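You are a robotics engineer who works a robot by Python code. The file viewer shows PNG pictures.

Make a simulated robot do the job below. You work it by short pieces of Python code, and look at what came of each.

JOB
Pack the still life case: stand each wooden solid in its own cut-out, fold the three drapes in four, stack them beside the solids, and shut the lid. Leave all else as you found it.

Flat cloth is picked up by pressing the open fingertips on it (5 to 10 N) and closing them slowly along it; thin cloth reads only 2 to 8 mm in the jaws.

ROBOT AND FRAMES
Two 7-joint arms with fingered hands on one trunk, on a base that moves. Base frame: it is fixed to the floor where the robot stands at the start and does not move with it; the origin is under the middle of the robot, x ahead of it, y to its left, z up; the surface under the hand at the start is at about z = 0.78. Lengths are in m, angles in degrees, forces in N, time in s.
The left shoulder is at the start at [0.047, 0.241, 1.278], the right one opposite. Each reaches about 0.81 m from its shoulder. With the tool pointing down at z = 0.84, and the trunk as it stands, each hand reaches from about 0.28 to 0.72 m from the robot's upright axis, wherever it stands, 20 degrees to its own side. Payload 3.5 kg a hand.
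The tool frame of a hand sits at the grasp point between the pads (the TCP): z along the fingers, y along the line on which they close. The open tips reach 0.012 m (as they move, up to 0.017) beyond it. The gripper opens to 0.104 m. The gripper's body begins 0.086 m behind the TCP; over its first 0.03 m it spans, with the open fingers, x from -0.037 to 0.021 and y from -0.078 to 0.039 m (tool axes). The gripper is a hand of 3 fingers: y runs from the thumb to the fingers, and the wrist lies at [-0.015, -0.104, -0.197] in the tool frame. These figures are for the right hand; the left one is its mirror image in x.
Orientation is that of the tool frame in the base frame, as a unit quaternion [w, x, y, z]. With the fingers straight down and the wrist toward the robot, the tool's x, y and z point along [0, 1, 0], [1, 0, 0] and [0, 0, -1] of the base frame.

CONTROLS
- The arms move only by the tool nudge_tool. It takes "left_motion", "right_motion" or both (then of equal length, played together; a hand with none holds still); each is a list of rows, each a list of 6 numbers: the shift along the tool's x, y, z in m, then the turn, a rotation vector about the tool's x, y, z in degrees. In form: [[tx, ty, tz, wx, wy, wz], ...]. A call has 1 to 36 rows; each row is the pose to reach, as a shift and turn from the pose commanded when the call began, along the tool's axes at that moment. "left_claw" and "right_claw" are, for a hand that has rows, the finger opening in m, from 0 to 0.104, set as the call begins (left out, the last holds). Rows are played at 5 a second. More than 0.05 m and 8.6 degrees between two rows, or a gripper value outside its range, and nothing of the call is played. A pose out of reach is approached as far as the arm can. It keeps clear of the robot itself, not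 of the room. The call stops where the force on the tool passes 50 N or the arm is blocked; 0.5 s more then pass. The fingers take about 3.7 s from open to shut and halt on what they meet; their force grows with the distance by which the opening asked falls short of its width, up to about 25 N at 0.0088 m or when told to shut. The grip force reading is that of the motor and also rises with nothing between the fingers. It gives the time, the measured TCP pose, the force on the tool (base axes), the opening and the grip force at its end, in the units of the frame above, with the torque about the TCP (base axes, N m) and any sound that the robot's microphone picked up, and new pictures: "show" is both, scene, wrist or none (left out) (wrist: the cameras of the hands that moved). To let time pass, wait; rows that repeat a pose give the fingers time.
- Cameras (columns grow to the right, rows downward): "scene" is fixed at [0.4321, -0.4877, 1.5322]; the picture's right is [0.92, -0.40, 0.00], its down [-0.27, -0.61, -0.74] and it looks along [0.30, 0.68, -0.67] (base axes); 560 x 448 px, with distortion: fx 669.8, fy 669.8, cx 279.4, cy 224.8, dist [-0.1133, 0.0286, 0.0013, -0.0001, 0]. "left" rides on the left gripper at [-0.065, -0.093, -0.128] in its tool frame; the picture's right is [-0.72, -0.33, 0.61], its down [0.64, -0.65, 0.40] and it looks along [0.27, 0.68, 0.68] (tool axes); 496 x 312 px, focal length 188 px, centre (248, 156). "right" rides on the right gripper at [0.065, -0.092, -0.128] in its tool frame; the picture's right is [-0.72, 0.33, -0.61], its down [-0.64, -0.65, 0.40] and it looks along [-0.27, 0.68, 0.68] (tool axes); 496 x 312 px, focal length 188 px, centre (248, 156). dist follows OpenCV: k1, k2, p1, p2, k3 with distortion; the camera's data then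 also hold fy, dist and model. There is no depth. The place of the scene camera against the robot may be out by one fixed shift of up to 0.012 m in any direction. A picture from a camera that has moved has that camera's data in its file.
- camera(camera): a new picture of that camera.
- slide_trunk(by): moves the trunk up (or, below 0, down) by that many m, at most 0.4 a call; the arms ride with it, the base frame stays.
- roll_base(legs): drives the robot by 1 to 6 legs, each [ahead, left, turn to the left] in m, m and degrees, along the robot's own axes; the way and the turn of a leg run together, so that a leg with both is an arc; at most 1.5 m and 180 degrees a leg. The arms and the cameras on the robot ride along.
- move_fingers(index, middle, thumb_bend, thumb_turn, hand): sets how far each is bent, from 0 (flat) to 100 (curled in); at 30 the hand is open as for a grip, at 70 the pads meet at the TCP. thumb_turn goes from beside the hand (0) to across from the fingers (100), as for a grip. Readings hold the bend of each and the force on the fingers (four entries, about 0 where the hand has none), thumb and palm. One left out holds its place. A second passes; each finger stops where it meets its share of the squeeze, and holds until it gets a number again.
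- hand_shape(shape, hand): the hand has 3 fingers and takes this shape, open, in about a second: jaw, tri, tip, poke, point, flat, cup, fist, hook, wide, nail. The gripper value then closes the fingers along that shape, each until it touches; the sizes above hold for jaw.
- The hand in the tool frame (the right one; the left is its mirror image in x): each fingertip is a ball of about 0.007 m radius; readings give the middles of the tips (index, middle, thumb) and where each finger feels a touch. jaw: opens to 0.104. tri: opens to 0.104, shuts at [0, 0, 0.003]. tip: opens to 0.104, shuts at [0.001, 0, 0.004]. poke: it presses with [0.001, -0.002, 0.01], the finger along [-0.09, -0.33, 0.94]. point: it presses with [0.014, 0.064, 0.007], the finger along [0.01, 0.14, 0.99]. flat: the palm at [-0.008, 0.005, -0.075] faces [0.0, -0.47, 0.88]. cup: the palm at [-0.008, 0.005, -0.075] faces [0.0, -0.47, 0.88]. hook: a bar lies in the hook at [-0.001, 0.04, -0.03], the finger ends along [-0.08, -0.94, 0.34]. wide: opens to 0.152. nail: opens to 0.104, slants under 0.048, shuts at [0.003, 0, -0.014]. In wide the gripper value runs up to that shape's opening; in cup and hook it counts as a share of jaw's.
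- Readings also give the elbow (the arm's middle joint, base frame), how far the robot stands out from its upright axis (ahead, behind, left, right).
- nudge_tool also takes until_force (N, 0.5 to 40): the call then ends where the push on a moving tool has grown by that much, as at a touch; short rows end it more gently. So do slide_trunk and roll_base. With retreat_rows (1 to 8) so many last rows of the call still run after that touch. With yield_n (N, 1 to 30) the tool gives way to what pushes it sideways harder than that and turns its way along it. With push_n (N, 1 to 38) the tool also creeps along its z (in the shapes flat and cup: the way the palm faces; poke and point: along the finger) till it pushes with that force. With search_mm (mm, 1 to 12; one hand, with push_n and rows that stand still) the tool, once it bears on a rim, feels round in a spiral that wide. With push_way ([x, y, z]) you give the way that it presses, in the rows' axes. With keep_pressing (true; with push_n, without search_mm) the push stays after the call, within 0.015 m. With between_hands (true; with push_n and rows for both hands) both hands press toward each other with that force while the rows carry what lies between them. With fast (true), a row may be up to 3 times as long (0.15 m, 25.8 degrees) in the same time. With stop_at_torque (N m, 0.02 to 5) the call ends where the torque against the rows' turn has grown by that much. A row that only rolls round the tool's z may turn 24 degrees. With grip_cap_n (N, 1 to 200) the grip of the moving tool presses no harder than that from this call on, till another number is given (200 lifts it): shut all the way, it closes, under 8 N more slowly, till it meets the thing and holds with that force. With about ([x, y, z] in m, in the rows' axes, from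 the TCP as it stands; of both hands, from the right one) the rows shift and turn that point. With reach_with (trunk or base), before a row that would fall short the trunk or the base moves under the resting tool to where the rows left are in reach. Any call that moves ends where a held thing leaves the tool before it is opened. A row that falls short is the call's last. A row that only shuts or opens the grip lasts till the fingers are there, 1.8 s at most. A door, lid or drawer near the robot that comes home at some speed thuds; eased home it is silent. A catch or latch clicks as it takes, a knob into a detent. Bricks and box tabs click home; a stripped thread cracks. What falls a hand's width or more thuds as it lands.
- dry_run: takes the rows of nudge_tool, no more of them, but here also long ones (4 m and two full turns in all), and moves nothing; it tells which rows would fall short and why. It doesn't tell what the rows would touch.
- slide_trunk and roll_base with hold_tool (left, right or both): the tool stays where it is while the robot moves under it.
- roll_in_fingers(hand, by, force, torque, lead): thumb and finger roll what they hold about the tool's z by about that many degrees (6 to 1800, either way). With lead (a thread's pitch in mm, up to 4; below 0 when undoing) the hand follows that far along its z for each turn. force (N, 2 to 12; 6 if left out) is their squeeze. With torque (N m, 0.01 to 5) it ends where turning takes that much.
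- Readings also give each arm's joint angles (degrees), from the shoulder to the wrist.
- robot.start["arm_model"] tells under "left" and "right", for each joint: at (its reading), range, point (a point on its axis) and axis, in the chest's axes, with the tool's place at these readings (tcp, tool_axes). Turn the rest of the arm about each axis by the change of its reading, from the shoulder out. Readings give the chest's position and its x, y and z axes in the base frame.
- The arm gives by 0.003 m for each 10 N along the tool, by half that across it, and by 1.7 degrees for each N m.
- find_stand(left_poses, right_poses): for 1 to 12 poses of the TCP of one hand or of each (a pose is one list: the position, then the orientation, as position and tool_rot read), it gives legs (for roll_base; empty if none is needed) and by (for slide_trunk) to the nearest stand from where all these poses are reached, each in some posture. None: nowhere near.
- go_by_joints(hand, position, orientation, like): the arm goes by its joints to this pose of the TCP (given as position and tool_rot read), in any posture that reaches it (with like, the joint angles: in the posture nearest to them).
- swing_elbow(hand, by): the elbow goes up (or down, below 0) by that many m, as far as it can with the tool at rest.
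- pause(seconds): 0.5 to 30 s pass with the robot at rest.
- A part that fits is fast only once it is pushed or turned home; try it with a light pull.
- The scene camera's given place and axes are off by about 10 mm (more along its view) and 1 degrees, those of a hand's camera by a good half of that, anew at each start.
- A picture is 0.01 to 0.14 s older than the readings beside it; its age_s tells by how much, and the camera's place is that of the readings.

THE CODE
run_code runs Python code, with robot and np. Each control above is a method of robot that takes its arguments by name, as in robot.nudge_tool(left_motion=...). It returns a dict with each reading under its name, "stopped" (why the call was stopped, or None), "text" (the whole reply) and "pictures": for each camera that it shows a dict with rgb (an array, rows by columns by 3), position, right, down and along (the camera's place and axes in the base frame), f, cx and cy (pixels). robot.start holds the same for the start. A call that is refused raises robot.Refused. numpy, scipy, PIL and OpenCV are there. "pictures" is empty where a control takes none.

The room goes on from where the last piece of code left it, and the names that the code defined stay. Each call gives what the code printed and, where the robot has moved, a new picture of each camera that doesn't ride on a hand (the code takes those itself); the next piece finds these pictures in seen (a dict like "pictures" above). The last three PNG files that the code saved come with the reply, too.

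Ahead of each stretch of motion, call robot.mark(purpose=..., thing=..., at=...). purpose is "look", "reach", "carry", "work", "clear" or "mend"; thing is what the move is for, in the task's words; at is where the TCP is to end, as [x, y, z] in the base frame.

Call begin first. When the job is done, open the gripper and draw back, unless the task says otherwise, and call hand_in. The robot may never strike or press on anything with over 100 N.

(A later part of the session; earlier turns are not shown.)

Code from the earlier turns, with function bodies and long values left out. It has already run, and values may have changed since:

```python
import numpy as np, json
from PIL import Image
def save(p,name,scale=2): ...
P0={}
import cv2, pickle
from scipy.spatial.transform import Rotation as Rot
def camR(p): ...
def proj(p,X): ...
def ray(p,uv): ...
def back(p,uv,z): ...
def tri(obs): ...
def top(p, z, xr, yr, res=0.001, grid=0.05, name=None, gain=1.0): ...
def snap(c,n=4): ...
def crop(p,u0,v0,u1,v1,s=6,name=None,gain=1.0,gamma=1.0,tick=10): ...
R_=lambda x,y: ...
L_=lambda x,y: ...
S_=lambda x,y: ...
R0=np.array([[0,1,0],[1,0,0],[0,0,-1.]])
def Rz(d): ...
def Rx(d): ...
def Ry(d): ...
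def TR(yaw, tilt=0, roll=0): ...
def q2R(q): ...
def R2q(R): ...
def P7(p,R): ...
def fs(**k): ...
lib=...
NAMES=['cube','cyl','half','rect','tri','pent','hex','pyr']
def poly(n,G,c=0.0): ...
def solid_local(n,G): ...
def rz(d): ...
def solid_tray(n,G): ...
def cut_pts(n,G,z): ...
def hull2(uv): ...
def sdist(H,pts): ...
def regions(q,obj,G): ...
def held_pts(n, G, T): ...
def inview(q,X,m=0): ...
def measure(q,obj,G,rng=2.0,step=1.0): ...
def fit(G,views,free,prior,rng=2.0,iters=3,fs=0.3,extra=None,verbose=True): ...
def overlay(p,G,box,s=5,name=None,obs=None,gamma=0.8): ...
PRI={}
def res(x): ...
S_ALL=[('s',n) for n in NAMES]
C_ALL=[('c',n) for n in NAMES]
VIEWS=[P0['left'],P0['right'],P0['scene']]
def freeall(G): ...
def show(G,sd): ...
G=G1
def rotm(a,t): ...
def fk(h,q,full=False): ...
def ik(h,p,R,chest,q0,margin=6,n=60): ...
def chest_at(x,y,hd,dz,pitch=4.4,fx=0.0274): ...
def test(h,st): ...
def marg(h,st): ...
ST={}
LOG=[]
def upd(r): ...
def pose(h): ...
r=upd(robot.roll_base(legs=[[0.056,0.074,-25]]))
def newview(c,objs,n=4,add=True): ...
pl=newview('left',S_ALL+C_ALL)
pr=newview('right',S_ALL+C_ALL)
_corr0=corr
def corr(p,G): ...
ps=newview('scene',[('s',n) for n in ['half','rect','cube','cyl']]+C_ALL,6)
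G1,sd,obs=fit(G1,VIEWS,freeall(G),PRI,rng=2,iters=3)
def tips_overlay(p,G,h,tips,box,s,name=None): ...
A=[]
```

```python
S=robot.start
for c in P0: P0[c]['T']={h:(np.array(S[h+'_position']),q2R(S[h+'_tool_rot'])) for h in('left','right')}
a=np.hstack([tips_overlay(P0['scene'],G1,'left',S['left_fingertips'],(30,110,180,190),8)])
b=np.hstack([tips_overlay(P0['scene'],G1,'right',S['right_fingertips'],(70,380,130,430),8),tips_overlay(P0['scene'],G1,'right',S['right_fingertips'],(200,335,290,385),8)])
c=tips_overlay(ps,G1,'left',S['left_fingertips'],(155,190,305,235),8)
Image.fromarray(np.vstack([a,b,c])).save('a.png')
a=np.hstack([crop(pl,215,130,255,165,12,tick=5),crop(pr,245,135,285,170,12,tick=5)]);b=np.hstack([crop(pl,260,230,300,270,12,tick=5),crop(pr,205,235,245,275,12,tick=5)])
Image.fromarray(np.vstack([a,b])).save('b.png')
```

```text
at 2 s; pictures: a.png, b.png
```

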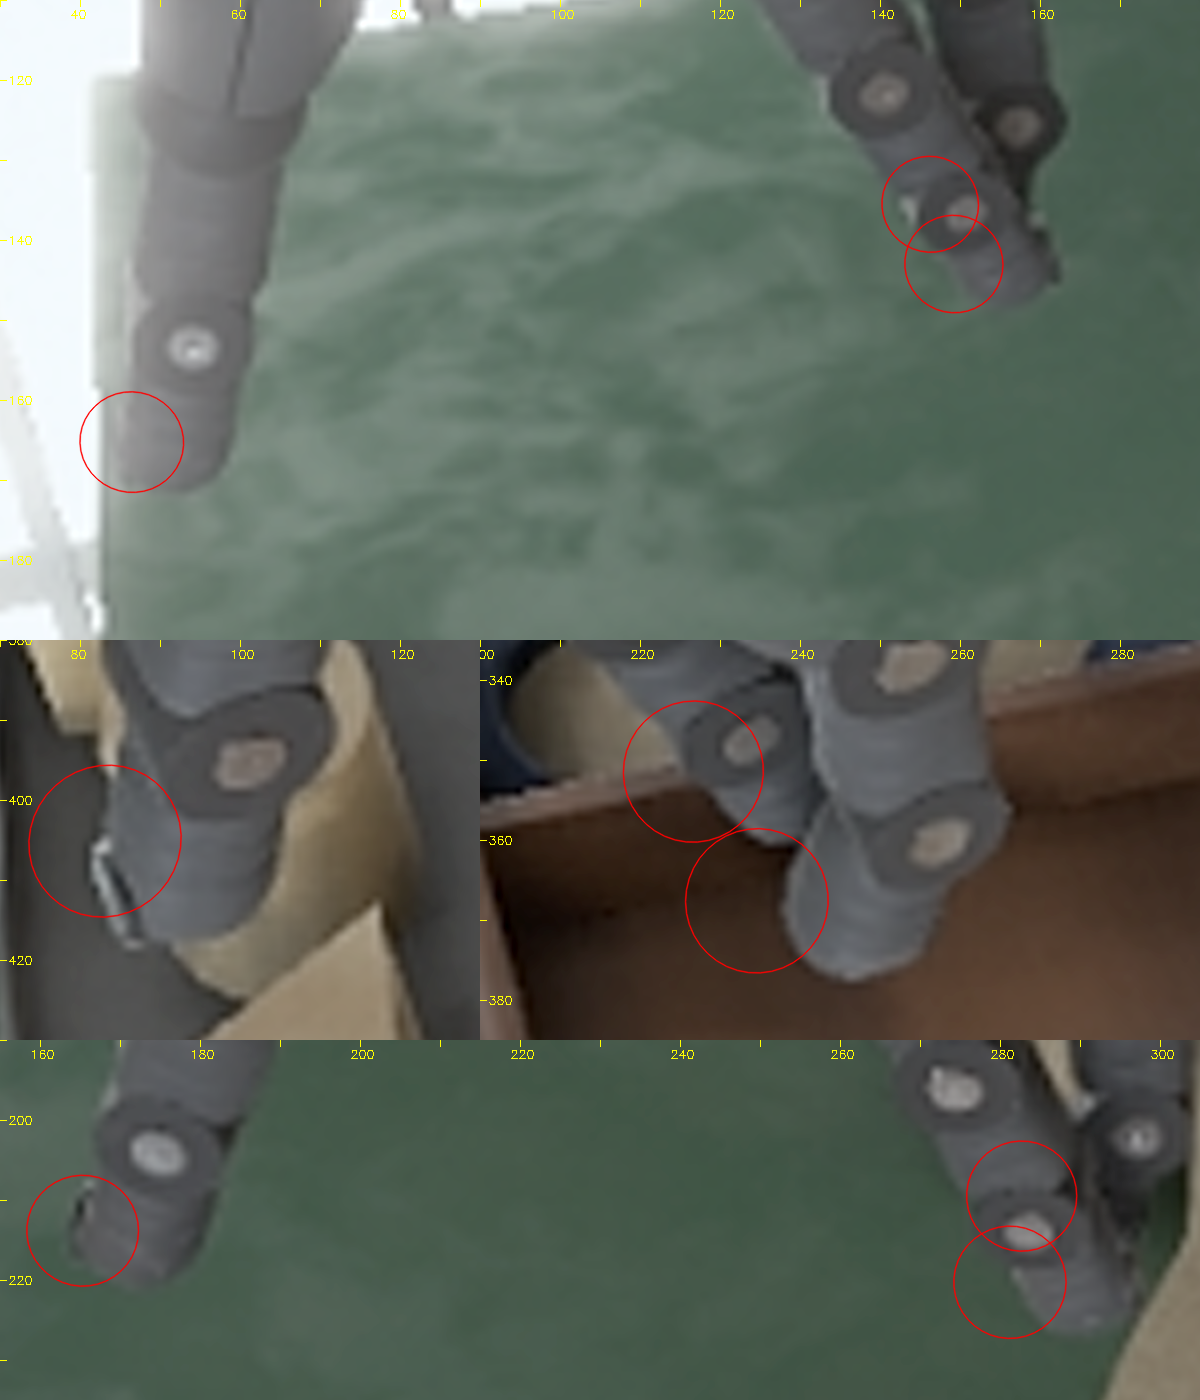

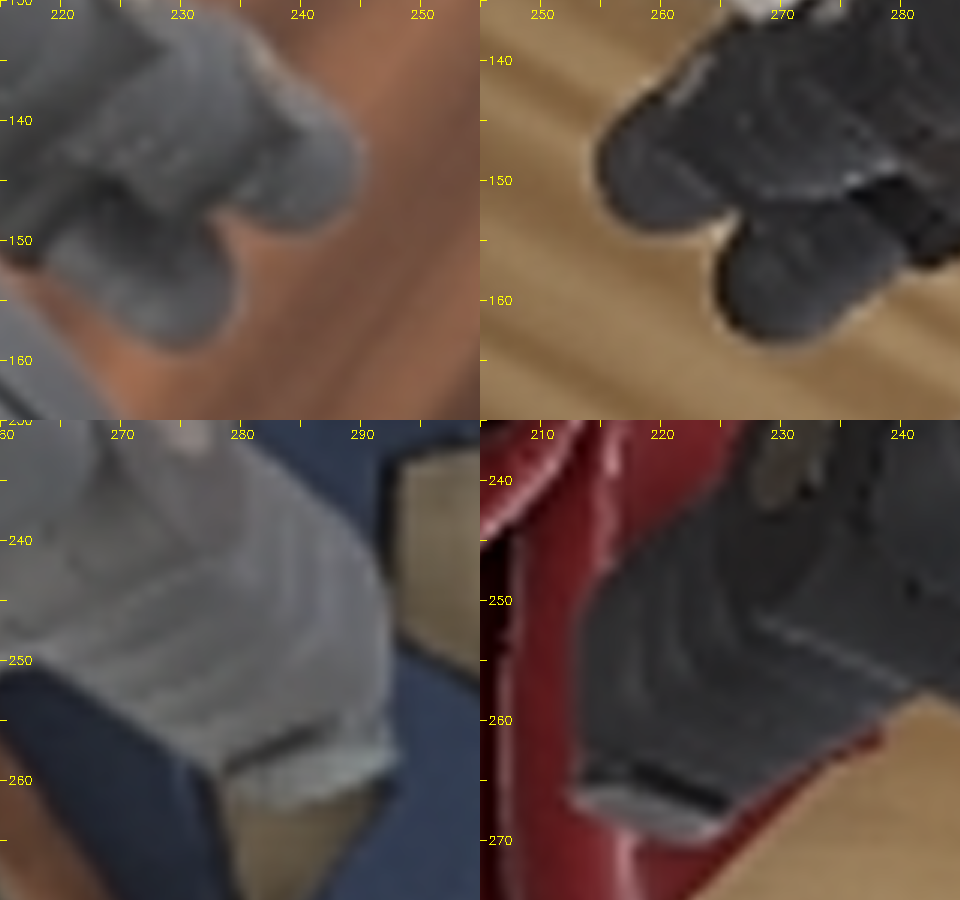

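```python
def solid_local(n,G):
    P=poly(n,G); h=G[n+'.h']; B=np.c_[P,np.zeros(len(P))]
    return np.vstack([B,B+[0,0,G['pyr.b']],[[0,0,h]]]) if n=='pyr' else np.vstack([B,B+[0,0,h]])
corr=_corr0
for k in('ox','oy','oyaw'): G1.pop(k,None)
LT=S['left_fingertips'];RT=S['right_fingertips']
TIPOBS=[(P0['scene'],'left',LT[2],(51.8,164.7),1.2),(P0['scene'],'left',LT[0],(155.7,142.3),1.2),(P0['scene'],'right',RT[2],(94,408),1.5),(P0['scene'],'right',RT[1],(247,368.5),1.5),
 (ps,'left',LT[2],(172,213.7),1.2),(ps,'left',LT[0],(289.3,220),1.2),
 (pl,'left',LT[0],(239.3,143.6),1.0),(pl,'left',LT[1],(228.9,153.3),1.0),(pl,'left',LT[2],(282,249),3.0),
 (pr,'right',RT[0],(260.2,148.5),1.0),(pr,'right',RT[1],(270.3,157.6),1.0),(pr,'right',RT[2],(223.5,256.5),3.0)]
PTOBS=[]
def extra(G):
    r=[]
    for p,h,t,uv,s in TIPOBS:
        p2={k:v for k,v in p.items() if k!='vid'}; T=p['T'][h]; r+=list((proj(corr(p2,G),T[0]+T[1]@np.array(t))-uv)/s)
    for p,fn,uv,s in PTOBS: r+=list((proj(corr(p,G),fn(G))-uv)/s)
    return np.array(r)
G1['pyr.b']=0.022;PRI['pyr.b']=(0.022,0.01);G1['pyr.x']=0.3505;G1['pyr.y']=-0.107
apex=lambda G:solid_tray('pyr',G)[-1]
PTOBS=[(P0['right'],apex,(80.7,274.7),0.5),(pr,apex,(4.3,269),0.7)]
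P0['right']['objs'].append(('s','pyr'));pr['objs'].append(('s','pyr'))
for i in range(3): PRI['scene.t%d'%i]=(0,0.01);PRI['left.t%d'%i]=(0,0.005);PRI['right.t%d'%i]=(0,0.005)
G2,sd,obs=fit(G1,VIEWS,freeall(G1),PRI,rng=3,iters=2,extra=extra,fs=0.6)
G2,sd,obs=fit(G2,VIEWS,freeall(G1),PRI,rng=2,iters=3,extra=extra)
show(G2,sd); print(extra(G2).round(1))
print({k:round(float(G2[k]*(1000 if '.t' in k else 1)),3) for k in G2 if k[0]=='v'})
Image.fromarray(np.hstack([overlay(P0['right'],G2,(55,250,105,300),10,None,obs),overlay(pr,G2,(0,245,50,295),10,None,obs)])).save('a.png')
```

```text
it 0 n 3171 med 0.098 rms 0.2
it 1 n 3184 med 0.096 rms 0.212
it 0 n 3212 med 0.099 rms 0.2
it 1 n 3206 med 0.097 rms 0.201
it 2 n 3205 med 0.097 rms 0.201
left t0=-1.31(0.67) r0=-0.04(0.10) t1=6.52(0.68) r1=-0.30(0.10) t2=-6.44(0.77) r2=-0.22(0.09) bs=0.21(0.07) bc=0.07(0.07)
right t0=-1.71(0.70) r0=0.33(0.10) t1=-0.02(0.71) r1=0.22(0.09) t2=-7.93(0.78) r2=-0.40(0.09) bs=0.07(0.07) bc=0.07(0.08)
scene t0=-23.15(1.25) r0=0.30(0.11) t1=-1.15(1.42) r1=0.03(0.10) t2=4.85(1.43) r2=-0.23(0.10) bs=-0.01(0.08) bc=-0.10(0.10)
cube x=388.56(0.57) y=97.17(0.69) yaw=-18.88(0.43) a=38.00(0.23) cx=570.26(0.86) cy=146.18(0.92) h=37.39(0.51)
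cyl x=393.44(0.54) y=41.80(0.61) a=20.92(0.11) cx=561.44(0.82) cy=82.68(0.78) h=48.49(0.62)
half x=454.07(0.59) y=66.27(0.67) yaw=-157.33(0.33) a=23.60(0.16) cx=761.31(1.37) cy=120.61(1.09) h=45.21(0.48) b=23.66(0.24)
rect x=459.35(0.58) y=-36.04(0.53) yaw=18.29(0.20) a=21.87(0.18) cx=688.51(1.14) cy=65.87(0.90) h=43.22(0.47) b=47.62(0.27)
tri x=391.39(0.53) y=-17.55(0.55) yaw=-66.74(0.27) a=23.86(0.17) cx=633.75(1.01) cy=137.72(0.95) h=47.30(0.61)
pent x=396.46(0.57) y=-96.11(0.52) yaw=-10.18(0.53) a=22.95(0.14) cx=625.12(0.97) cy=74.37(0.81) h=44.29(1.06)
hex x=446.94(0.63) y=-137.34(0.54) yaw=29.72(0.89) a=18.51(0.14) cx=696.98(1.19) cy=129.17(1.00) h=48.13(0.78)
pyr x=345.86(0.56) y=-108.03(0.57) yaw=-11.84(0.85) a=26.00(0.28) cx=752.00(1.34) cy=57.37(0.94) h=51.11(3.09) b=37.11(4.27)
glob ztray=784.88(1.45) ztop=796.04(1.54) depth=9.08(0.48) clr=0.91(0.18) cyaw=-7.83(0.36)
[-0.2  0.4 -0.6  0.3 -0.6 -0.3 -0.8  0.3  0.5  0.2  0.3  0.1 -0.5  0.1
 -0.3 -0.   0.  -0.5  0.6  0.3  0.1  0.3 -0.  -0.6  0.4  1.2  0.5  0.4]
{'v3.t0': -0.028, 'v3.r0': 0.004, 'v3.t1': -0.059, 'v3.r1': 0.003, 'v3.t2': -0.007, 'v3.r2': 0.017, 'v4.t0': 0.253, 'v4.r0': -0.007, 'v4.t1': 0.051, 'v4.r1': 0.027, 'v4.t2': -0.033, 'v4.r2': -0.012}
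at 2 s; pictures: a.png
```

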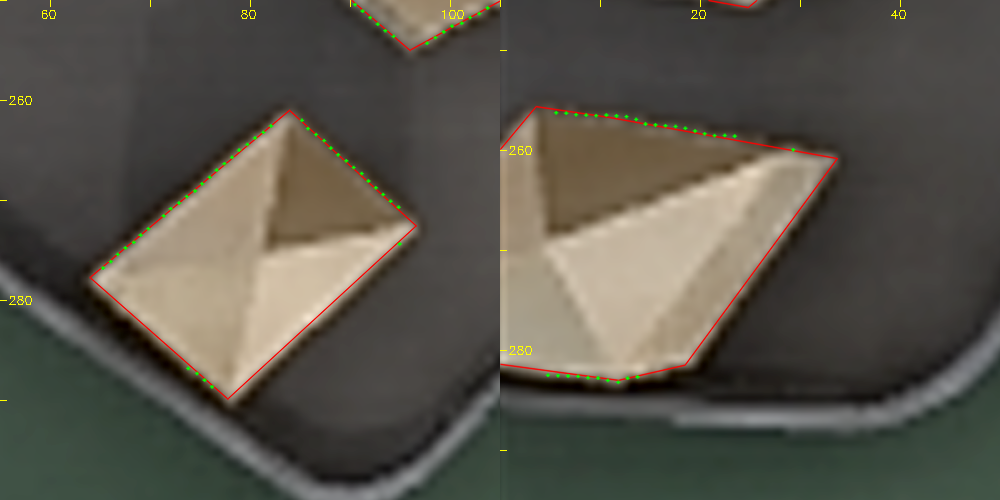

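```python
G=G2
from scipy.spatial.transform import Slerp
CMD={h:pose(h) for h in('left','right')}
def rang(A,B): return np.degrees(np.linalg.norm(Rot.from_matrix(A.T@B).as_rotvec()))
def dense(start,wps,v,w,blend):
    # polyline through the way points with rounded corners; returns poses and cost (in rows)
    W=[start]+[(np.array(a[0],float),a[1]) for a in wps]
    def lerp(A,B,t): return (A[0]+(B[0]-A[0])*t, A[1]@Rot.from_rotvec(Rot.from_matrix(A[1].T@B[1]).as_rotvec()*t).as_matrix())
    out=[W[0]]; cur=W[0]
    for i in range(1,len(W)):
        if i<len(W)-1:
            b=wps[i-1][2] if len(wps[i-1])>2 else blend
            l0=np.linalg.norm(W[i][0]-W[i-1][0])+1e-9;l1=np.linalg.norm(W[i+1][0]-W[i][0])+1e-9
            A=lerp(W[i],W[i-1],min(0.5,b/l0));B=lerp(W[i],W[i+1],min(0.5,b/l1))
            out+=[lerp(cur,A,t) for t in np.linspace(0,1,12)[1:]]
            out+=[lerp(lerp(A,W[i],t),lerp(W[i],B,t),t) for t in np.linspace(0,1,12)[1:]]; cur=B
        else: out+=[lerp(cur,W[i],t) for t in np.linspace(0,1,12)[1:]]
    c=[0]+[max(np.linalg.norm(b[0]-a[0])/v,rang(a[1],b[1])/w,1e-7) for a,b in zip(out,out[1:])]
    return out,np.cumsum(c),lerp
def ease(n,ramp=2.0):
    t=np.arange(n)+0.5; sp=np.minimum(1,np.minimum(t,n-t)/ramp); return np.cumsum(sp)/sp.sum(),sp.sum()
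def path(h,wps,v=0.045,w=8.0,blend=0.04,n=None,start=None,ramp=2.0):
    out,c,lerp=dense(start or CMD[h],wps,v,w,blend)
    if n is None:
        n=1
        while ease(n,ramp)[1]<c[-1]*min(1,n/2/ramp): n+=1
    s=ease(n,ramp)[0]*c[-1]; res=[]
    for x in s:
        k=min(max(np.searchsorted(c,x)-1,0),len(c)-2); res.append(lerp(out[k],out[k+1],min(1,(x-c[k])/(c[k+1]-c[k]))))
    return res
def torows(h,ps,start=None):
    p0,Ra=start or CMD[h]
    return [[float(x) for x in np.r_[Ra.T@(p-p0),np.degrees(Rot.from_matrix(Ra.T@R).as_rotvec())]] for p,R in ps]
def brief(h):
    p,R=pose(h); e=p-CMD[h][0]
    print('%s t=%.1f p=%s yaw=%.1f err=%s/%.2f F=%s w=%.4f g=%.1f ff=%s stop=%s'%(h,ST['clock'],p.round(4),np.degrees(np.arctan2(R[1,1],R[0,1])),(e*1000).round(1),rang(R,CMD[h][1]),ST[h+'_contact_force'],ST[h+'_width'],ST[h+'_grasp_force'],ST[h+'_finger forces'],ST['stopped']))
def notes(r):
    keys=tuple(k+':' for k in r)
    for l in r['text'].split('\n'):
        if l and not l.startswith(keys): print('  !',l)
    for k in r:
        if k not in robot.start: print('  !',k,r[k])
def play(ps,claw=None,**kw):
    # ps: {hand: list of poses}
    a={h+'_motion':torows(h,p) for h,p in ps.items()}
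    for h,c in (claw or {}).items(): a[h+'_claw']=float(c)
    r=upd(robot.nudge_tool(**a,**kw))
    for h,p in ps.items():
        m=pose(h)
        if r['stopped'] or 'push_n' in kw or 'yield_n' in kw or np.linalg.norm(m[0]-p[-1][0])>0.006 or rang(m[1],p[-1][1])>3: 
            if not r['stopped'] and 'push_n' not in kw: print('  off target',((m[0]-p[-1][0])*1000).round(1),rang(m[1],p[-1][1]))
            CMD[h]=m
        else: CMD[h]=p[-1]
        brief(h)
    notes(r); return r
def go(h,wps,claw=None,v=0.045,w=8.0,blend=0.04,n=None,hold=0,ramp=2.0,**kw):
    ps=path(h,wps,v,w,blend,n,ramp=ramp); ps+=[ps[-1]]*hold
    return play({h:ps},None if claw is None else {h:claw},**kw)
def dry(h,wps,**k):
    ps=path(h,wps,**k); r=robot.dry_run(**{h+'_motion':torows(h,ps)}); print(len(ps),'rows:',r['text']); return r
c=np.array([G['half.x'],G['half.y']]); yw=G['half.yaw']
dry('left',[(np.r_[c,0.88],TR(yw)),(np.r_[c,0.815],TR(yw))]);
dry('left',[(np.r_[c,0.88],TR(yw)),(np.r_[c,0.815],TR(yw)),(np.r_[c,0.88],TR(yw)),((G['half.cx'],G['half.cy'],0.87),TR(-8)),((G['half.cx'],G['half.cy'],0.815),TR(-8))],v=0.09,w=14);
```

```text
20 rows: every row is in reach
left fingertips at the last pose, as now bent (base frame): [[0.398, 0.049, 0.812], [0.404, 0.033, 0.811], [0.508, 0.089, 0.813]]
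23 rows: every row is in reach
left fingertips at the last pose, as now bent (base frame): [[0.818, 0.107, 0.812], [0.821, 0.124, 0.811], [0.702, 0.129, 0.813]]
at 2 s; pictures: scene
```

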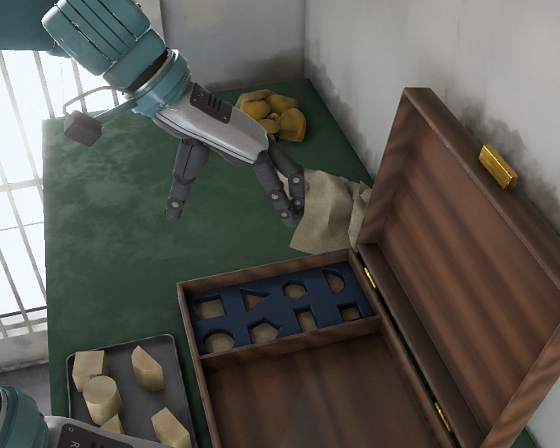

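```python
def grasp_pose(n,yaw,z,dx=0.0015,dy=0.0):
    R=TR(yaw); return np.array([G[n+'.x'],G[n+'.y'],z])-R@np.array([dx,dy,0]),R
gp=grasp_pose('half',G['half.yaw'],0.821)
robot.mark(purpose='reach',thing='half cylinder',at=gp[0].tolist())
r=go('left',[(gp[0]+[0,0,0.075],gp[1]),(gp[0]+[0,0,0.04],gp[1])],claw=0.038)
print(ST['left_fingertips'],ST['left_joint angles'],ST['chest position'])
TRAY=list(NAMES); OPEN=list(NAMES)
p1=newview('left',[('s',n) for n in TRAY]+[('c',n) for n in OPEN])
overlay(p1,G,(0,0,496,312),3,'a.png');
```

```text
left t=6.2 p=[0.4535 0.0678 0.8615] yaw=-157.4 err=[0.  0.1 0.5]/0.27 F=[0.7, 0.2, 0.3] w=0.0371 g=0.1 ff=[0.1, 0.1, 0.1, 0.0, 0.0, 0.0] stop=None
  ! left joints allow a turn about the tool's z of [150.0, -200.0]
[[-0.0062, 0.0262, 0.0038], [0.0109, 0.0263, 0.004], [0.0002, -0.0256, 0.0028]] [49.0, 42.6, -68.4, 94.4, 94.5, -79.8, -90.3] [0.0949, 0.0483, 1.2801]
at 6 s; pictures: scene, a.png
```

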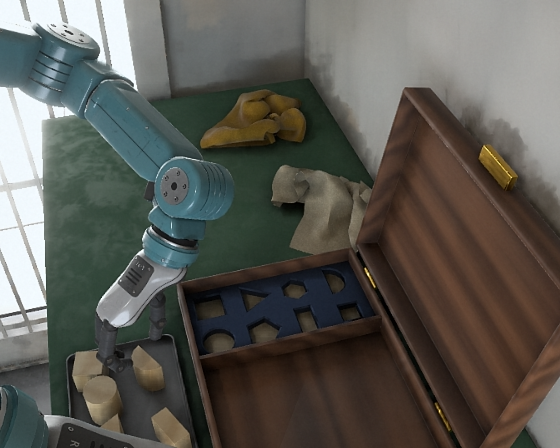

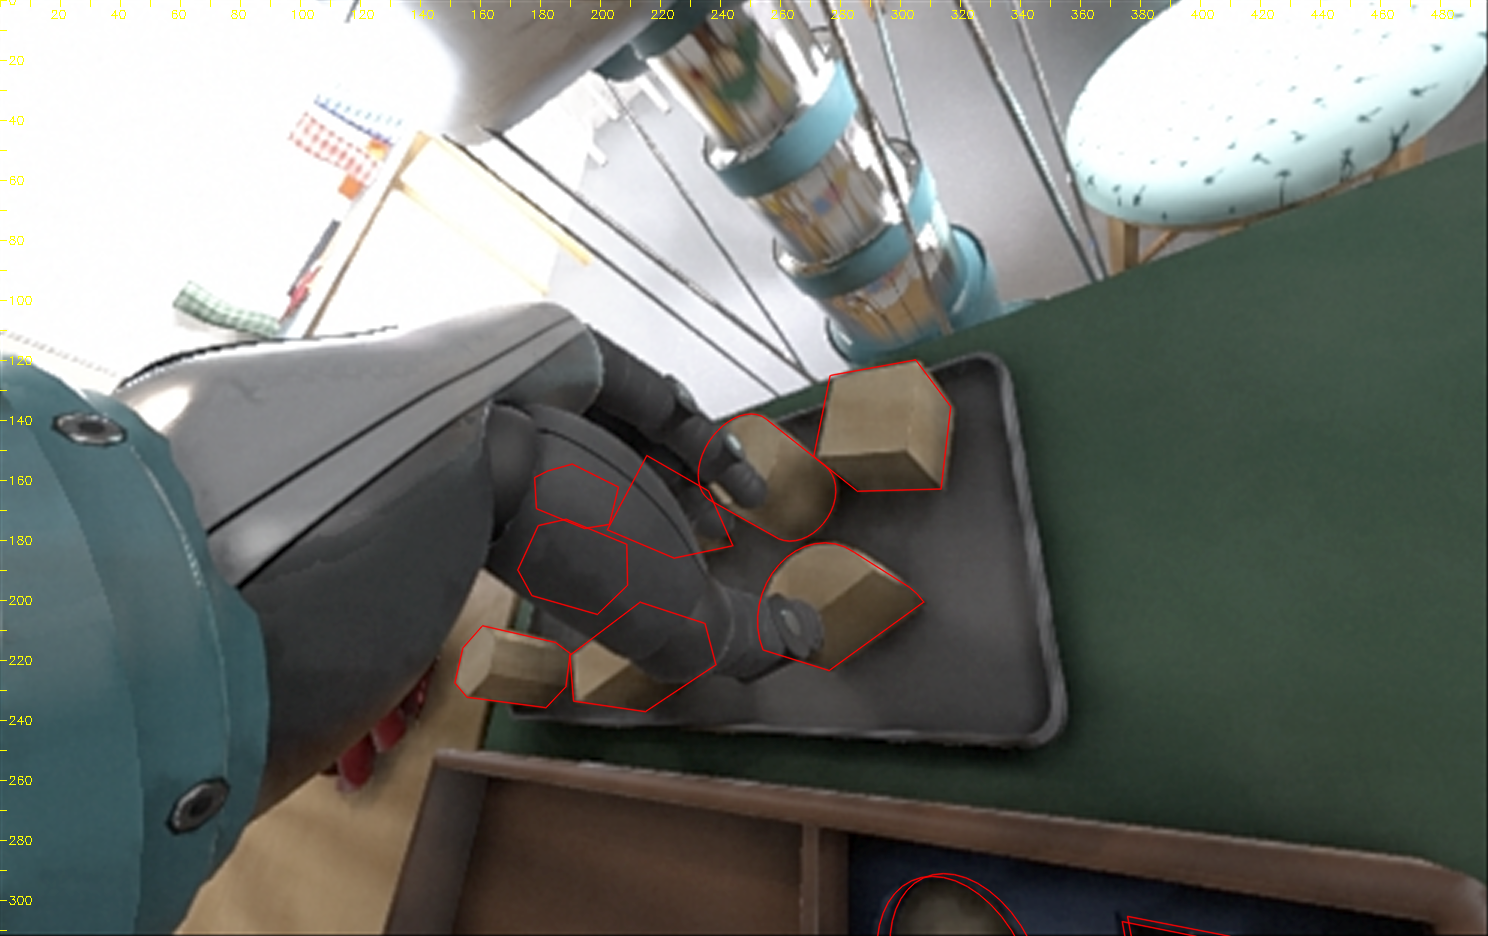

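```python
p1['objs']=[('s',n) for n in ['half','cube','cyl','hex','rect']]+[('c','cyl')]
G2,sd,obs=fit(G,VIEWS,freeall(G),PRI,rng=2,iters=3,extra=extra); show(G2,sd); G=G2
print({k:round(float(G2[k]*(1000 if '.t' in k else 1)),3) for k in G2 if k[0]=='v'})
overlay(p1,G,(140,110,340,250),7,'a.png',obs)
gp=grasp_pose('half',G['half.yaw'],G['ztray']+G['half.h']-0.009); print(gp[0])
r=go('left',[gp],v=0.015)
r=go('left',[gp],claw=0.0,n=1,grip_cap_n=14); print(r['text'])
```

```text
it 0 n 3492 med 0.101 rms 0.205
it 1 n 3481 med 0.1 rms 0.204
it 2 n 3476 med 0.097 rms 0.204
left t0=-1.38(0.55) r0=-0.01(0.09) t1=6.66(0.52) r1=-0.26(0.08) t2=-6.41(0.53) r2=-0.23(0.08) bs=0.24(0.07) bc=0.09(0.07)
right t0=-1.76(0.69) r0=0.29(0.10) t1=0.27(0.66) r1=0.22(0.09) t2=-7.88(0.71) r2=-0.39(0.09) bs=0.09(0.06) bc=0.10(0.07)
scene t0=-23.79(1.19) r0=0.33(0.09) t1=-1.73(1.26) r1=-0.04(0.08) t2=3.57(1.16) r2=-0.15(0.09) bs=0.04(0.08) bc=-0.06(0.10)
cube x=388.62(0.29) y=97.66(0.29) yaw=-18.94(0.36) a=38.01(0.20) cx=570.95(0.40) cy=147.02(0.43) h=36.79(0.33)
cyl x=393.52(0.29) y=42.06(0.29) a=20.94(0.10) cx=562.20(0.36) cy=83.32(0.37) h=48.56(0.49)
half x=454.32(0.28) y=66.75(0.29) yaw=-157.35(0.30) a=23.74(0.14) cx=762.68(0.68) cy=121.61(0.73) h=44.94(0.34) b=23.64(0.22)
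rect x=459.64(0.32) y=-35.92(0.32) yaw=18.29(0.20) a=21.86(0.17) cx=689.67(0.56) cy=66.66(0.60) h=43.20(0.38) b=47.68(0.24)
tri x=391.48(0.33) y=-17.41(0.33) yaw=-66.70(0.27) a=23.91(0.16) cx=634.59(0.50) cy=138.62(0.51) h=47.21(0.56)
pent x=396.62(0.41) y=-96.18(0.40) yaw=-10.09(0.52) a=22.98(0.13) cx=626.03(0.46) cy=75.06(0.46) h=44.24(1.04)
hex x=447.22(0.45) y=-137.44(0.44) yaw=29.99(0.84) a=18.48(0.13) cx=698.14(0.59) cy=130.10(0.60) h=48.53(0.72)
pyr x=345.87(0.45) y=-108.19(0.46) yaw=-11.83(0.85) a=26.04(0.27) cx=753.41(0.68) cy=58.15(0.67) h=51.48(3.10) b=37.89(4.23)
glob ztray=783.60(0.85) ztop=794.48(0.91) depth=9.17(0.47) clr=0.90(0.17) cyaw=-7.78(0.36)
{'v3.t0': 0.017, 'v3.r0': 0.02, 'v3.t1': -0.161, 'v3.r1': 0.008, 'v3.t2': -0.006, 'v3.r2': 0.029, 'v4.t0': 0.271, 'v4.r0': 0.004, 'v4.t1': -0.027, 'v4.r1': 0.035, 'v4.t2': -0.031, 'v4.r2': -0.005, 'v6.t0': 0.103, 'v6.r0': 0.001, 'v6.t1': -0.007, 'v6.r1': -0.004, 'v6.t2': 0.185, 'v6.r2': -0.016}
[0.4537436  0.06813115 0.81953884]
left t=7.6 p=[0.4533 0.0683 0.8197] yaw=-157.3 err=[-0.4  0.2  0.2]/0.26 F=[1.0, 0.4, 0.1] w=0.0371 g=0.1 ff=[0.0, 0.1, 0.0, 0.0, 0.0, 0.0] stop=None
  ! left joints allow a turn about the tool's z of [150.0, -200.0]
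left t=9.4 p=[0.4533 0.0683 0.8199] yaw=-157.3 err=[-0.4  0.2  0.4]/0.26 F=[0.8, 0.3, 0.3] w=0.0173 g=14.0 ff=[8.4, 3.8, 0.0, 0.0, 12.4, 0.1] stop=None
  ! left_mean force [0.89, 0.36, 0.26]
  ! left_touch [[-0.0047, 0.0097, 0.0047], [0.0108, 0.0098, 0.004], [0.0002, -0.0128, 0.0022]]
  ! right_mean force [-0.05, 0.07, 0.4]
  ! left joints allow a turn about the tool's z of [150.0, -200.0]
clock: 9.4
left_position: [0.4533, 0.0683, 0.8199]
left_tool_rot: [-0.002, 0.832, -0.554, -0.001]
left_contact_force: [0.8, 0.3, 0.3]
left_mean force: [0.89, 0.36, 0.26]
left_wrist_torque: [-0.06, 0.1, 0.03]
left_width: 0.0173
left_grasp_force: 14.0
left_shape: jaw
left_bend: [65.0, 64.0, 62.0, 100.0]
left_finger forces: [8.4, 3.8, 0.0, 0.0, 12.4, 0.1]
left_fingertips: [[-0.0065, 0.0144, 0.0043], [0.0106, 0.0153, 0.0046], [0.0004, -0.0178, 0.0029]]
left_touch: [[-0.0047, 0.0097, 0.0047], [0.0108, 0.0098, 0.004], [0.0002, -0.0128, 0.0022]]
left_joint angles: [46.1, 39.7, -69.5, 87.7, 92.3, -77.0, -95.3]
left_elbow: [0.446, 0.338, 1.099]
right_position: [0.4057, -0.2877, 1.1025]
right_tool_rot: [0.0, 0.845, 0.535, 0.0]
right_contact_force: [-0.1, 0.1, 0.3]
right_mean force: [-0.05, 0.07, 0.4]
right_wrist_torque: [-0.02, 0.02, 0.0]
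right_width: 0.1036
right_grasp_force: 0.0
right_shape: jaw
right_bend: [30.0, 30.0, 30.0, 97.0]
right_finger forces: [0.0, 0.0, 0.0, 0.0, 0.0, 0.1]
right_fingertips: [[0.0058, 0.0581, 0.0031], [-0.0108, 0.0586, 0.004], [-0.0001, -0.0592, 0.0015]]
right_joint angles: [70.2, 44.1, -57.6, 128.1, -131.6, 100.8, -112.7]
right_elbow: [0.126, -0.445, 1.197]
left joints allow a turn about the tool's z of: [150.0, -200.0]
trunk travel left (down, up): [-0.374, 0.38]
robot x, y, heading: [0.0683, 0.0577, -25.5]
stands out: [0.53, 0.24, 0.49, 0.51]
chest position: [0.0949, 0.0482, 1.2801]
chest axes: [[0.901, -0.4272, -0.0758], [0.4285, 0.9036, 0.0], [0.0685, -0.0325, 0.9971]]
at 9 s; pictures: scene, a.png
```

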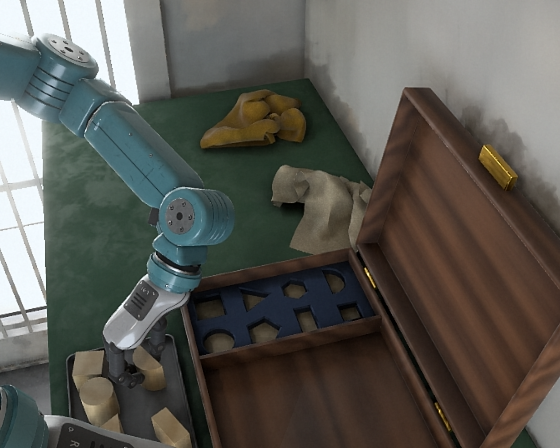

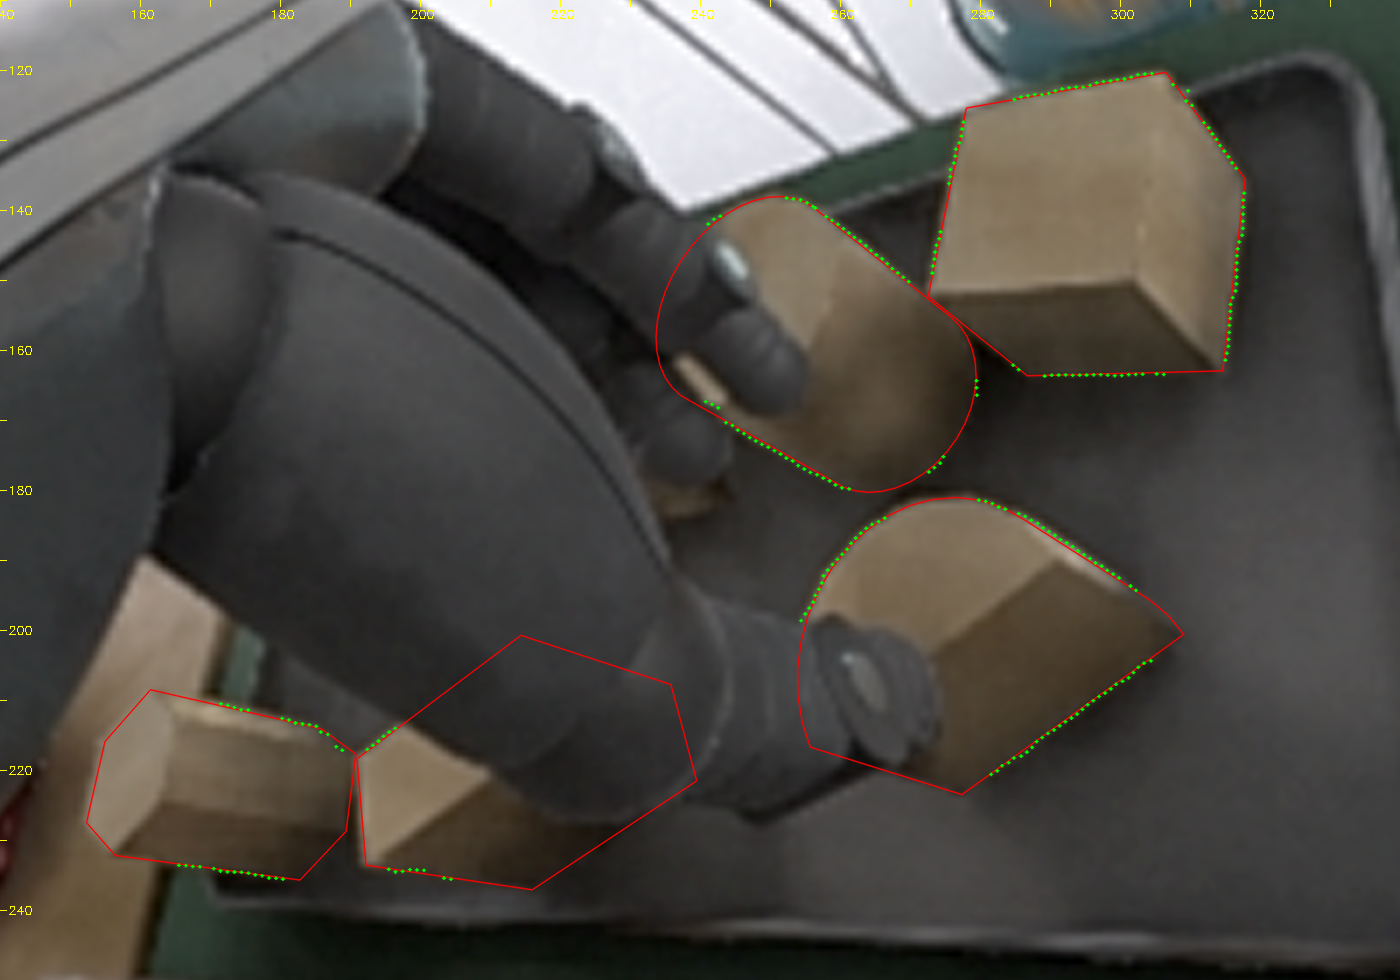

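```python
SYM={'cube':90,'pyr':90,'rect':180,'half':360,'tri':120,'pent':72,'hex':60,'cyl':1}
def init_held(n,h='left'):
    p,R=pose(h); F=R@R0; yaw=np.degrees(np.arctan2(F[1,0],F[0,0]))
    t=F.T@(np.array([G[n+'.x'],G[n+'.y'],G['ztray']])-p)
    d=(G[n+'.yaw']-yaw+SYM[n]/2)%SYM[n]-SYM[n]/2
    for i in range(3): G[n+'.ht%d'%i]=t[i]; PRI[n+'.ht%d'%i]=(t[i],[0.002,0.0012,0.0007][i])
    for i in range(3): G[n+'.hr%d'%i]=[0,0,d][i]; PRI[n+'.hr%d'%i]=([0,0,d][i],[1.5,2.5,3][i] if n!='cyl' or i<2 else 0.01)
    TRAY.remove(n)
def place_pose(n,zbottom,off=(0,0),dyaw=0):
    Rl=Rot.from_rotvec(np.radians([G[n+'.hr0'],G[n+'.hr1'],0])).as_matrix()@rz(G[n+'.hr2'])
    F=rz(G['cyaw']+dyaw)@Rl.T; t=np.array([G[n+'.ht%d'%i] for i in range(3)])
    return np.array([G[n+'.cx']+off[0],G[n+'.cy']+off[1],zbottom])-F@t,F@R0
def held_base(n,h='left'):
    p,R=pose(h); F=R@R0; Rl=Rot.from_rotvec(np.radians([G[n+'.hr0'],G[n+'.hr1'],0])).as_matrix()@rz(G[n+'.hr2'])
    b=p+F@np.array([G[n+'.ht%d'%i] for i in range(3)]); M=F@Rl
    print('  base vs cut-out (mm)',((b-[G[n+'.cx'],G[n+'.cy'],G['ztop']])*1000).round(1),'yaw',round(np.degrees(np.arctan2(M[1,0],M[0,0]))-G['cyaw'],1),'tilt',np.degrees(M[:2,2]).round(1))
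    return b
def carry(n,hover=0.008,lift=0.068):
    p,R=CMD['left']; tp,tR=place_pose(n,G['ztop']+hover); zc=p[2]+lift
    robot.mark(purpose='carry',thing=THING[n],at=place_pose(n,G['ztop']-G['depth'])[0].tolist())
    return go('left',[(np.r_[p[:2],zc+0.01],R,0.025),(np.r_[tp[:2],zc+0.01],tR,0.025),(tp,tR)],v=0.04)
THING={'cube':'cube','pyr':'pointed square solid','rect':'oblong block','half':'half cylinder','tri':'triangular prism','pent':'pentagonal prism','hex':'hexagonal prism','cyl':'cylinder'}
init_held('half'); r=carry('half'); print(ST['left_fingertips'],ST['left_touch'])
def hover_views(n):
    T=pose('left')
    a=newview('left',[('h',n,T)]+[('c',m) for m in OPEN if m!=n]); b=newview('scene',[('h',n,T)],6)
    return a,b
def boxof(p,X,m=25):
    uv=proj(corr(p,G),X); return tuple(int(a) for a in np.r_[uv.min(0)-m,uv.max(0)+m])
pa,pb=hover_views('half')
overlay(pa,G,(0,0,496,312),3,'a.png');overlay(pb,G,boxof(pb,held_pts('half',G,pose('left'))),10,'b.png');
```

```text
left t=14.6 p=[0.7627 0.1193 0.8387] yaw=-8.0 err=[ 0.  -0.3 -0.1]/0.30 F=[0.6, 0.1, -0.2] w=0.0172 g=14.2 ff=[9.5, 4.0, 0.1, 0.0, 13.1, 0.0] stop=None
  ! left_touch [[-0.005, 0.01, 0.0041], [0.0097, 0.009, 0.003], [0.0004, -0.0129, 0.0031]]
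  ! left joints allow a turn about the tool's z of [30.0, -60.0]
[[-0.0052, 0.013, 0.0034], [0.0117, 0.0143, 0.0027], [0.0004, -0.0178, 0.0029]] [[-0.005, 0.01, 0.0041], [0.0097, 0.009, 0.003], [0.0004, -0.0129, 0.0031]]
at 15 s; pictures: scene, a.png, b.png
```

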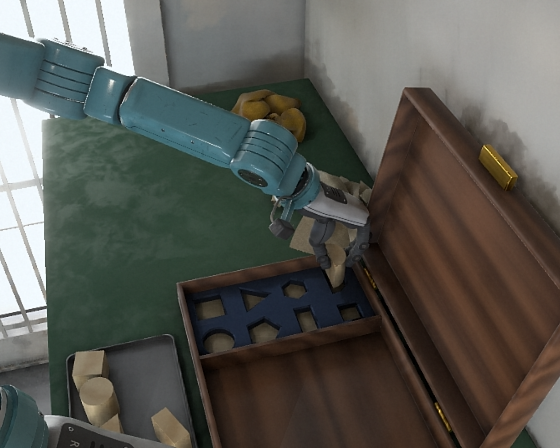

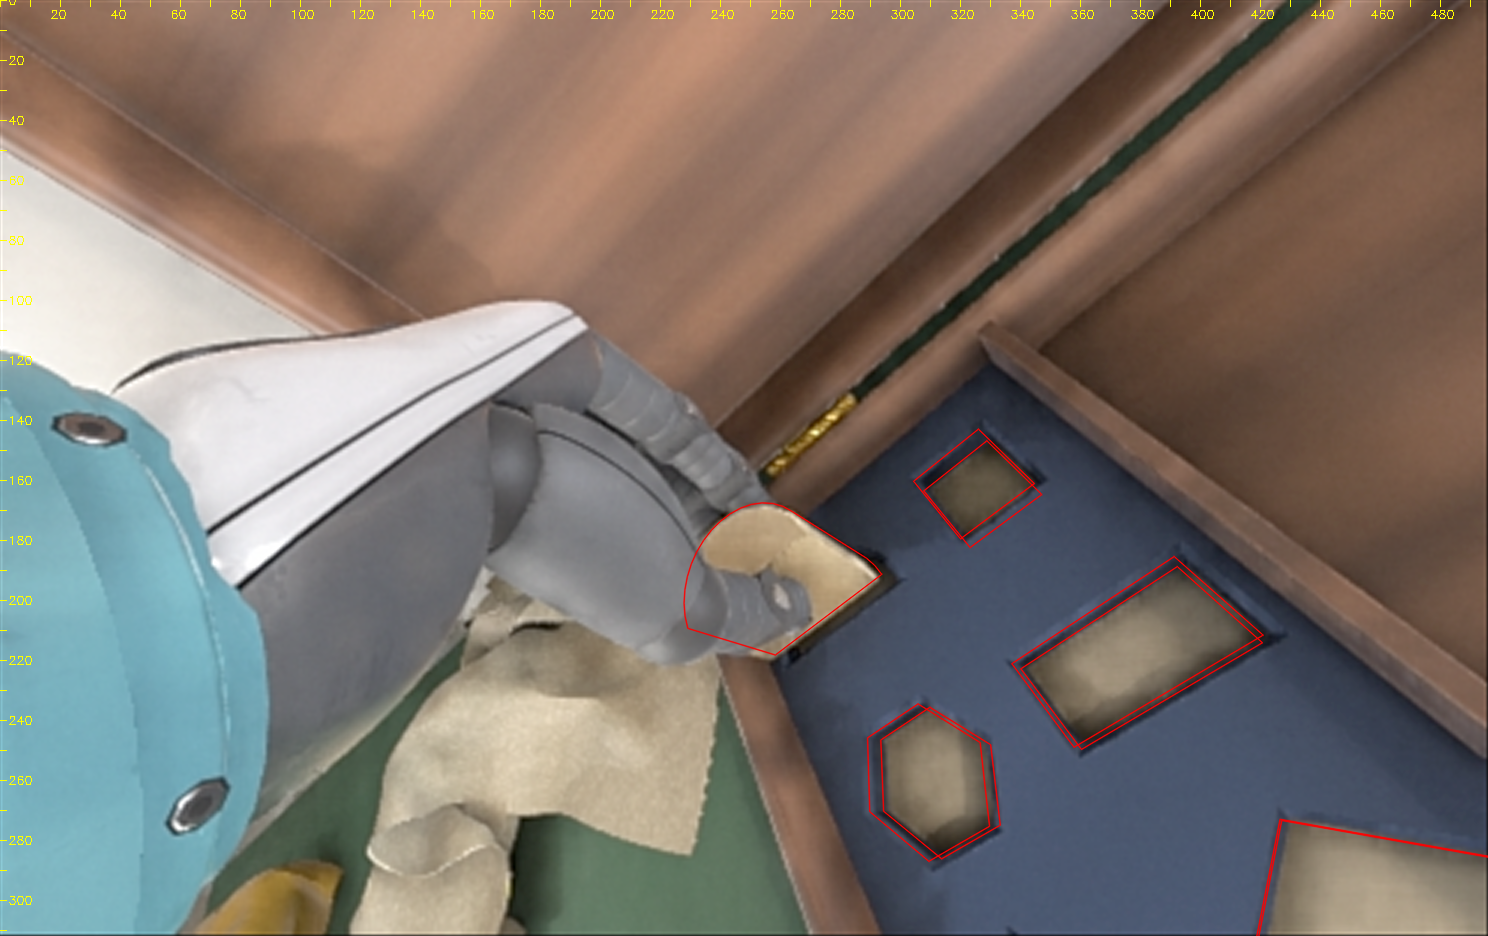

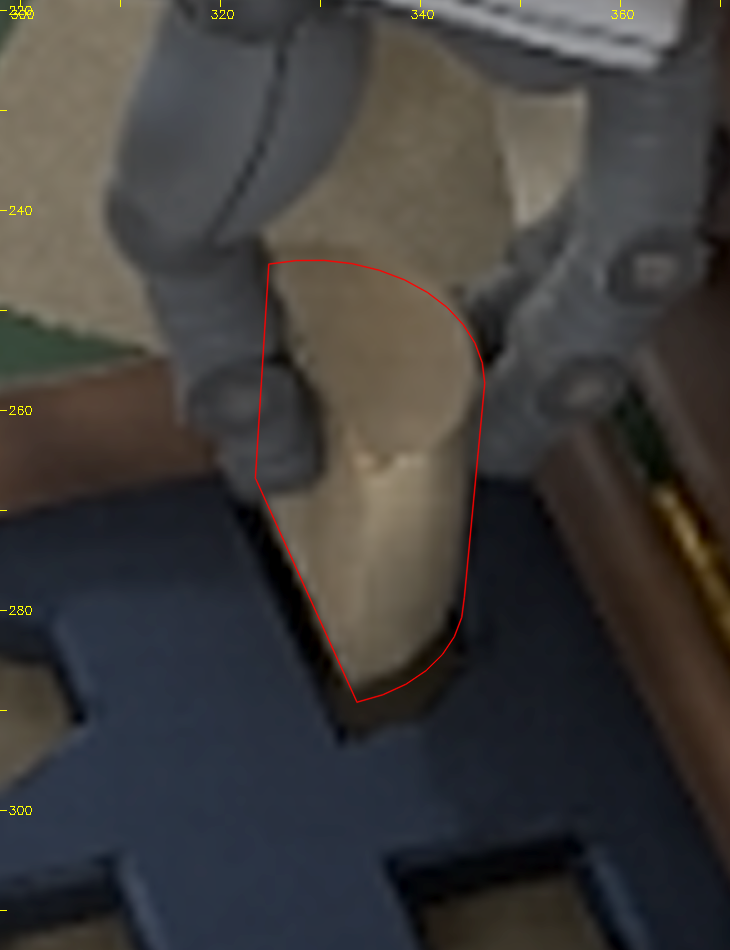

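```python
lib=lib.replace("if a[0]=='v' and a[1:].isdigit(): return int(a[1:])==p.get('vid')","if a[0]=='v' and a[1:].isdigit(): return int(a[1:])==p.get('vid') or (o[0]=='h' and int(a[1:])==o[2][2])")
lib=lib.replace("return X@(T[1]@R0).T+T[0]","return X@(T[1]@R0).T+T[0]+(np.array([G['v%d.t%d'%(T[2],i)] for i in range(3)]) if len(T)>2 else 0)")
lib=lib.replace("return np.vstack([B,[[0,0,h]]]) if n=='pyr'","return np.vstack([B,B+[0,0,G['pyr.b']],[[0,0,h]]]) if n=='pyr'")
exec(lib)
T=pose('left')+(pa['vid'],)
pa['objs']=[('h','half',T)]+[('c',m) for m in ['pyr','rect','hex','pent']];pb['objs']=[('h','half',T)]
def hover_views(n):
    T=pose('left')+(len(VIEWS),)
    a=newview('left',[('h',n,T)]+[('c',m) for m in OPEN if m!=n]); b=newview('scene',[('h',n,T)],6)
    return a,b
G2,sd,obs=fit(G,VIEWS,freeall(G),PRI,rng=2,iters=3,extra=extra); show(G2,sd); G=G2
print({k:round(float(G2[k]*(1000 if '.t' in k else 1)),3) for k in G2 if k[0]=='v'})
held_base('half')
pb['objs'].append(('c','half'));pa['objs'].append(('c','half'))
overlay(pa,G,(220,130,430,300),7,'a.png',obs);overlay(pb,G,boxof(pb,held_pts('half',G,pose('left'))),10,'b.png',obs);
pb['objs'].pop();pa['objs'].pop();
```

```text
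it 0 n 3781 med 0.099 rms 0.213
it 1 n 3839 med 0.101 rms 0.216
it 2 n 3846 med 0.101 rms 0.222
left t0=-1.76(0.44) r0=-0.07(0.06) t1=6.86(0.41) r1=-0.37(0.06) t2=-6.00(0.45) r2=-0.25(0.07) bs=0.24(0.07) bc=0.08(0.06)
right t0=-1.93(0.67) r0=0.40(0.08) t1=-0.03(0.63) r1=0.19(0.09) t2=-8.00(0.65) r2=-0.41(0.08) bs=0.11(0.06) bc=0.10(0.06)
scene t0=-24.28(1.13) r0=0.40(0.08) t1=-2.11(1.25) r1=-0.09(0.07) t2=3.86(0.89) r2=-0.25(0.07) bs=0.04(0.07) bc=-0.07(0.07)
cube x=388.62(0.27) y=97.58(0.29) yaw=-19.06(0.35) a=37.95(0.19) cx=570.84(0.33) cy=146.49(0.33) h=36.81(0.32)
cyl x=393.43(0.27) y=42.00(0.29) a=20.92(0.09) cx=562.09(0.29) cy=82.85(0.30) h=48.55(0.47)
half x=454.25(0.25) y=66.53(0.27) yaw=-157.43(0.30) a=23.72(0.14) cx=762.41(0.46) cy=120.62(0.51) h=44.95(0.31) b=23.61(0.22) ht0=-1.00(0.40) ht1=3.30(0.50) ht2=-36.01(0.55) hr0=0.55(0.70) hr1=0.22(0.54) hr2=-0.34(0.81)
rect x=459.39(0.28) y=-36.06(0.29) yaw=18.17(0.19) a=21.86(0.16) cx=689.37(0.36) cy=65.68(0.37) h=43.08(0.35) b=47.80(0.20)
tri x=391.29(0.29) y=-17.48(0.31) yaw=-66.79(0.27) a=23.86(0.15) cx=634.54(0.38) cy=137.91(0.37) h=47.36(0.53)
pent x=396.28(0.35) y=-96.24(0.36) yaw=-10.16(0.53) a=22.93(0.12) cx=625.83(0.33) cy=74.43(0.34) h=44.55(1.02)
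hex x=446.78(0.36) y=-137.58(0.37) yaw=29.75(0.84) a=18.45(0.11) cx=697.98(0.39) cy=129.20(0.40) h=48.68(0.64)
pyr x=345.58(0.38) y=-108.12(0.42) yaw=-11.99(0.83) a=25.85(0.22) cx=753.04(0.45) cy=57.32(0.44) h=51.57(3.09) b=39.28(3.96)
glob ztray=783.61(0.62) ztop=794.49(0.67) depth=9.34(0.39) clr=0.97(0.10) cyaw=-7.86(0.20)
{'v3.t0': -0.1, 'v3.r0': 0.029, 'v3.t1': -0.237, 'v3.r1': -0.001, 'v3.t2': -0.009, 'v3.r2': 0.027, 'v4.t0': 0.182, 'v4.r0': 0.009, 'v4.t1': -0.083, 'v4.r1': 0.028, 'v4.t2': -0.008, 'v4.r2': -0.009, 'v6.t0': 0.146, 'v6.r0': 0.011, 'v6.t1': -0.06, 'v6.r1': -0.002, 'v6.t2': 0.299, 'v6.r2': -0.02, 'v7.t0': 0.196, 'v7.r0': -0.008, 'v7.t1': 0.281, 'v7.r1': 0.02, 'v7.t2': 0.105, 'v7.r2': 0.003}
  base vs cut-out (mm) [-0.3  2.   8.2] yaw -0.5 tilt [ 0.2 -0.5]
at 15 s; pictures: a.png, b.png
```

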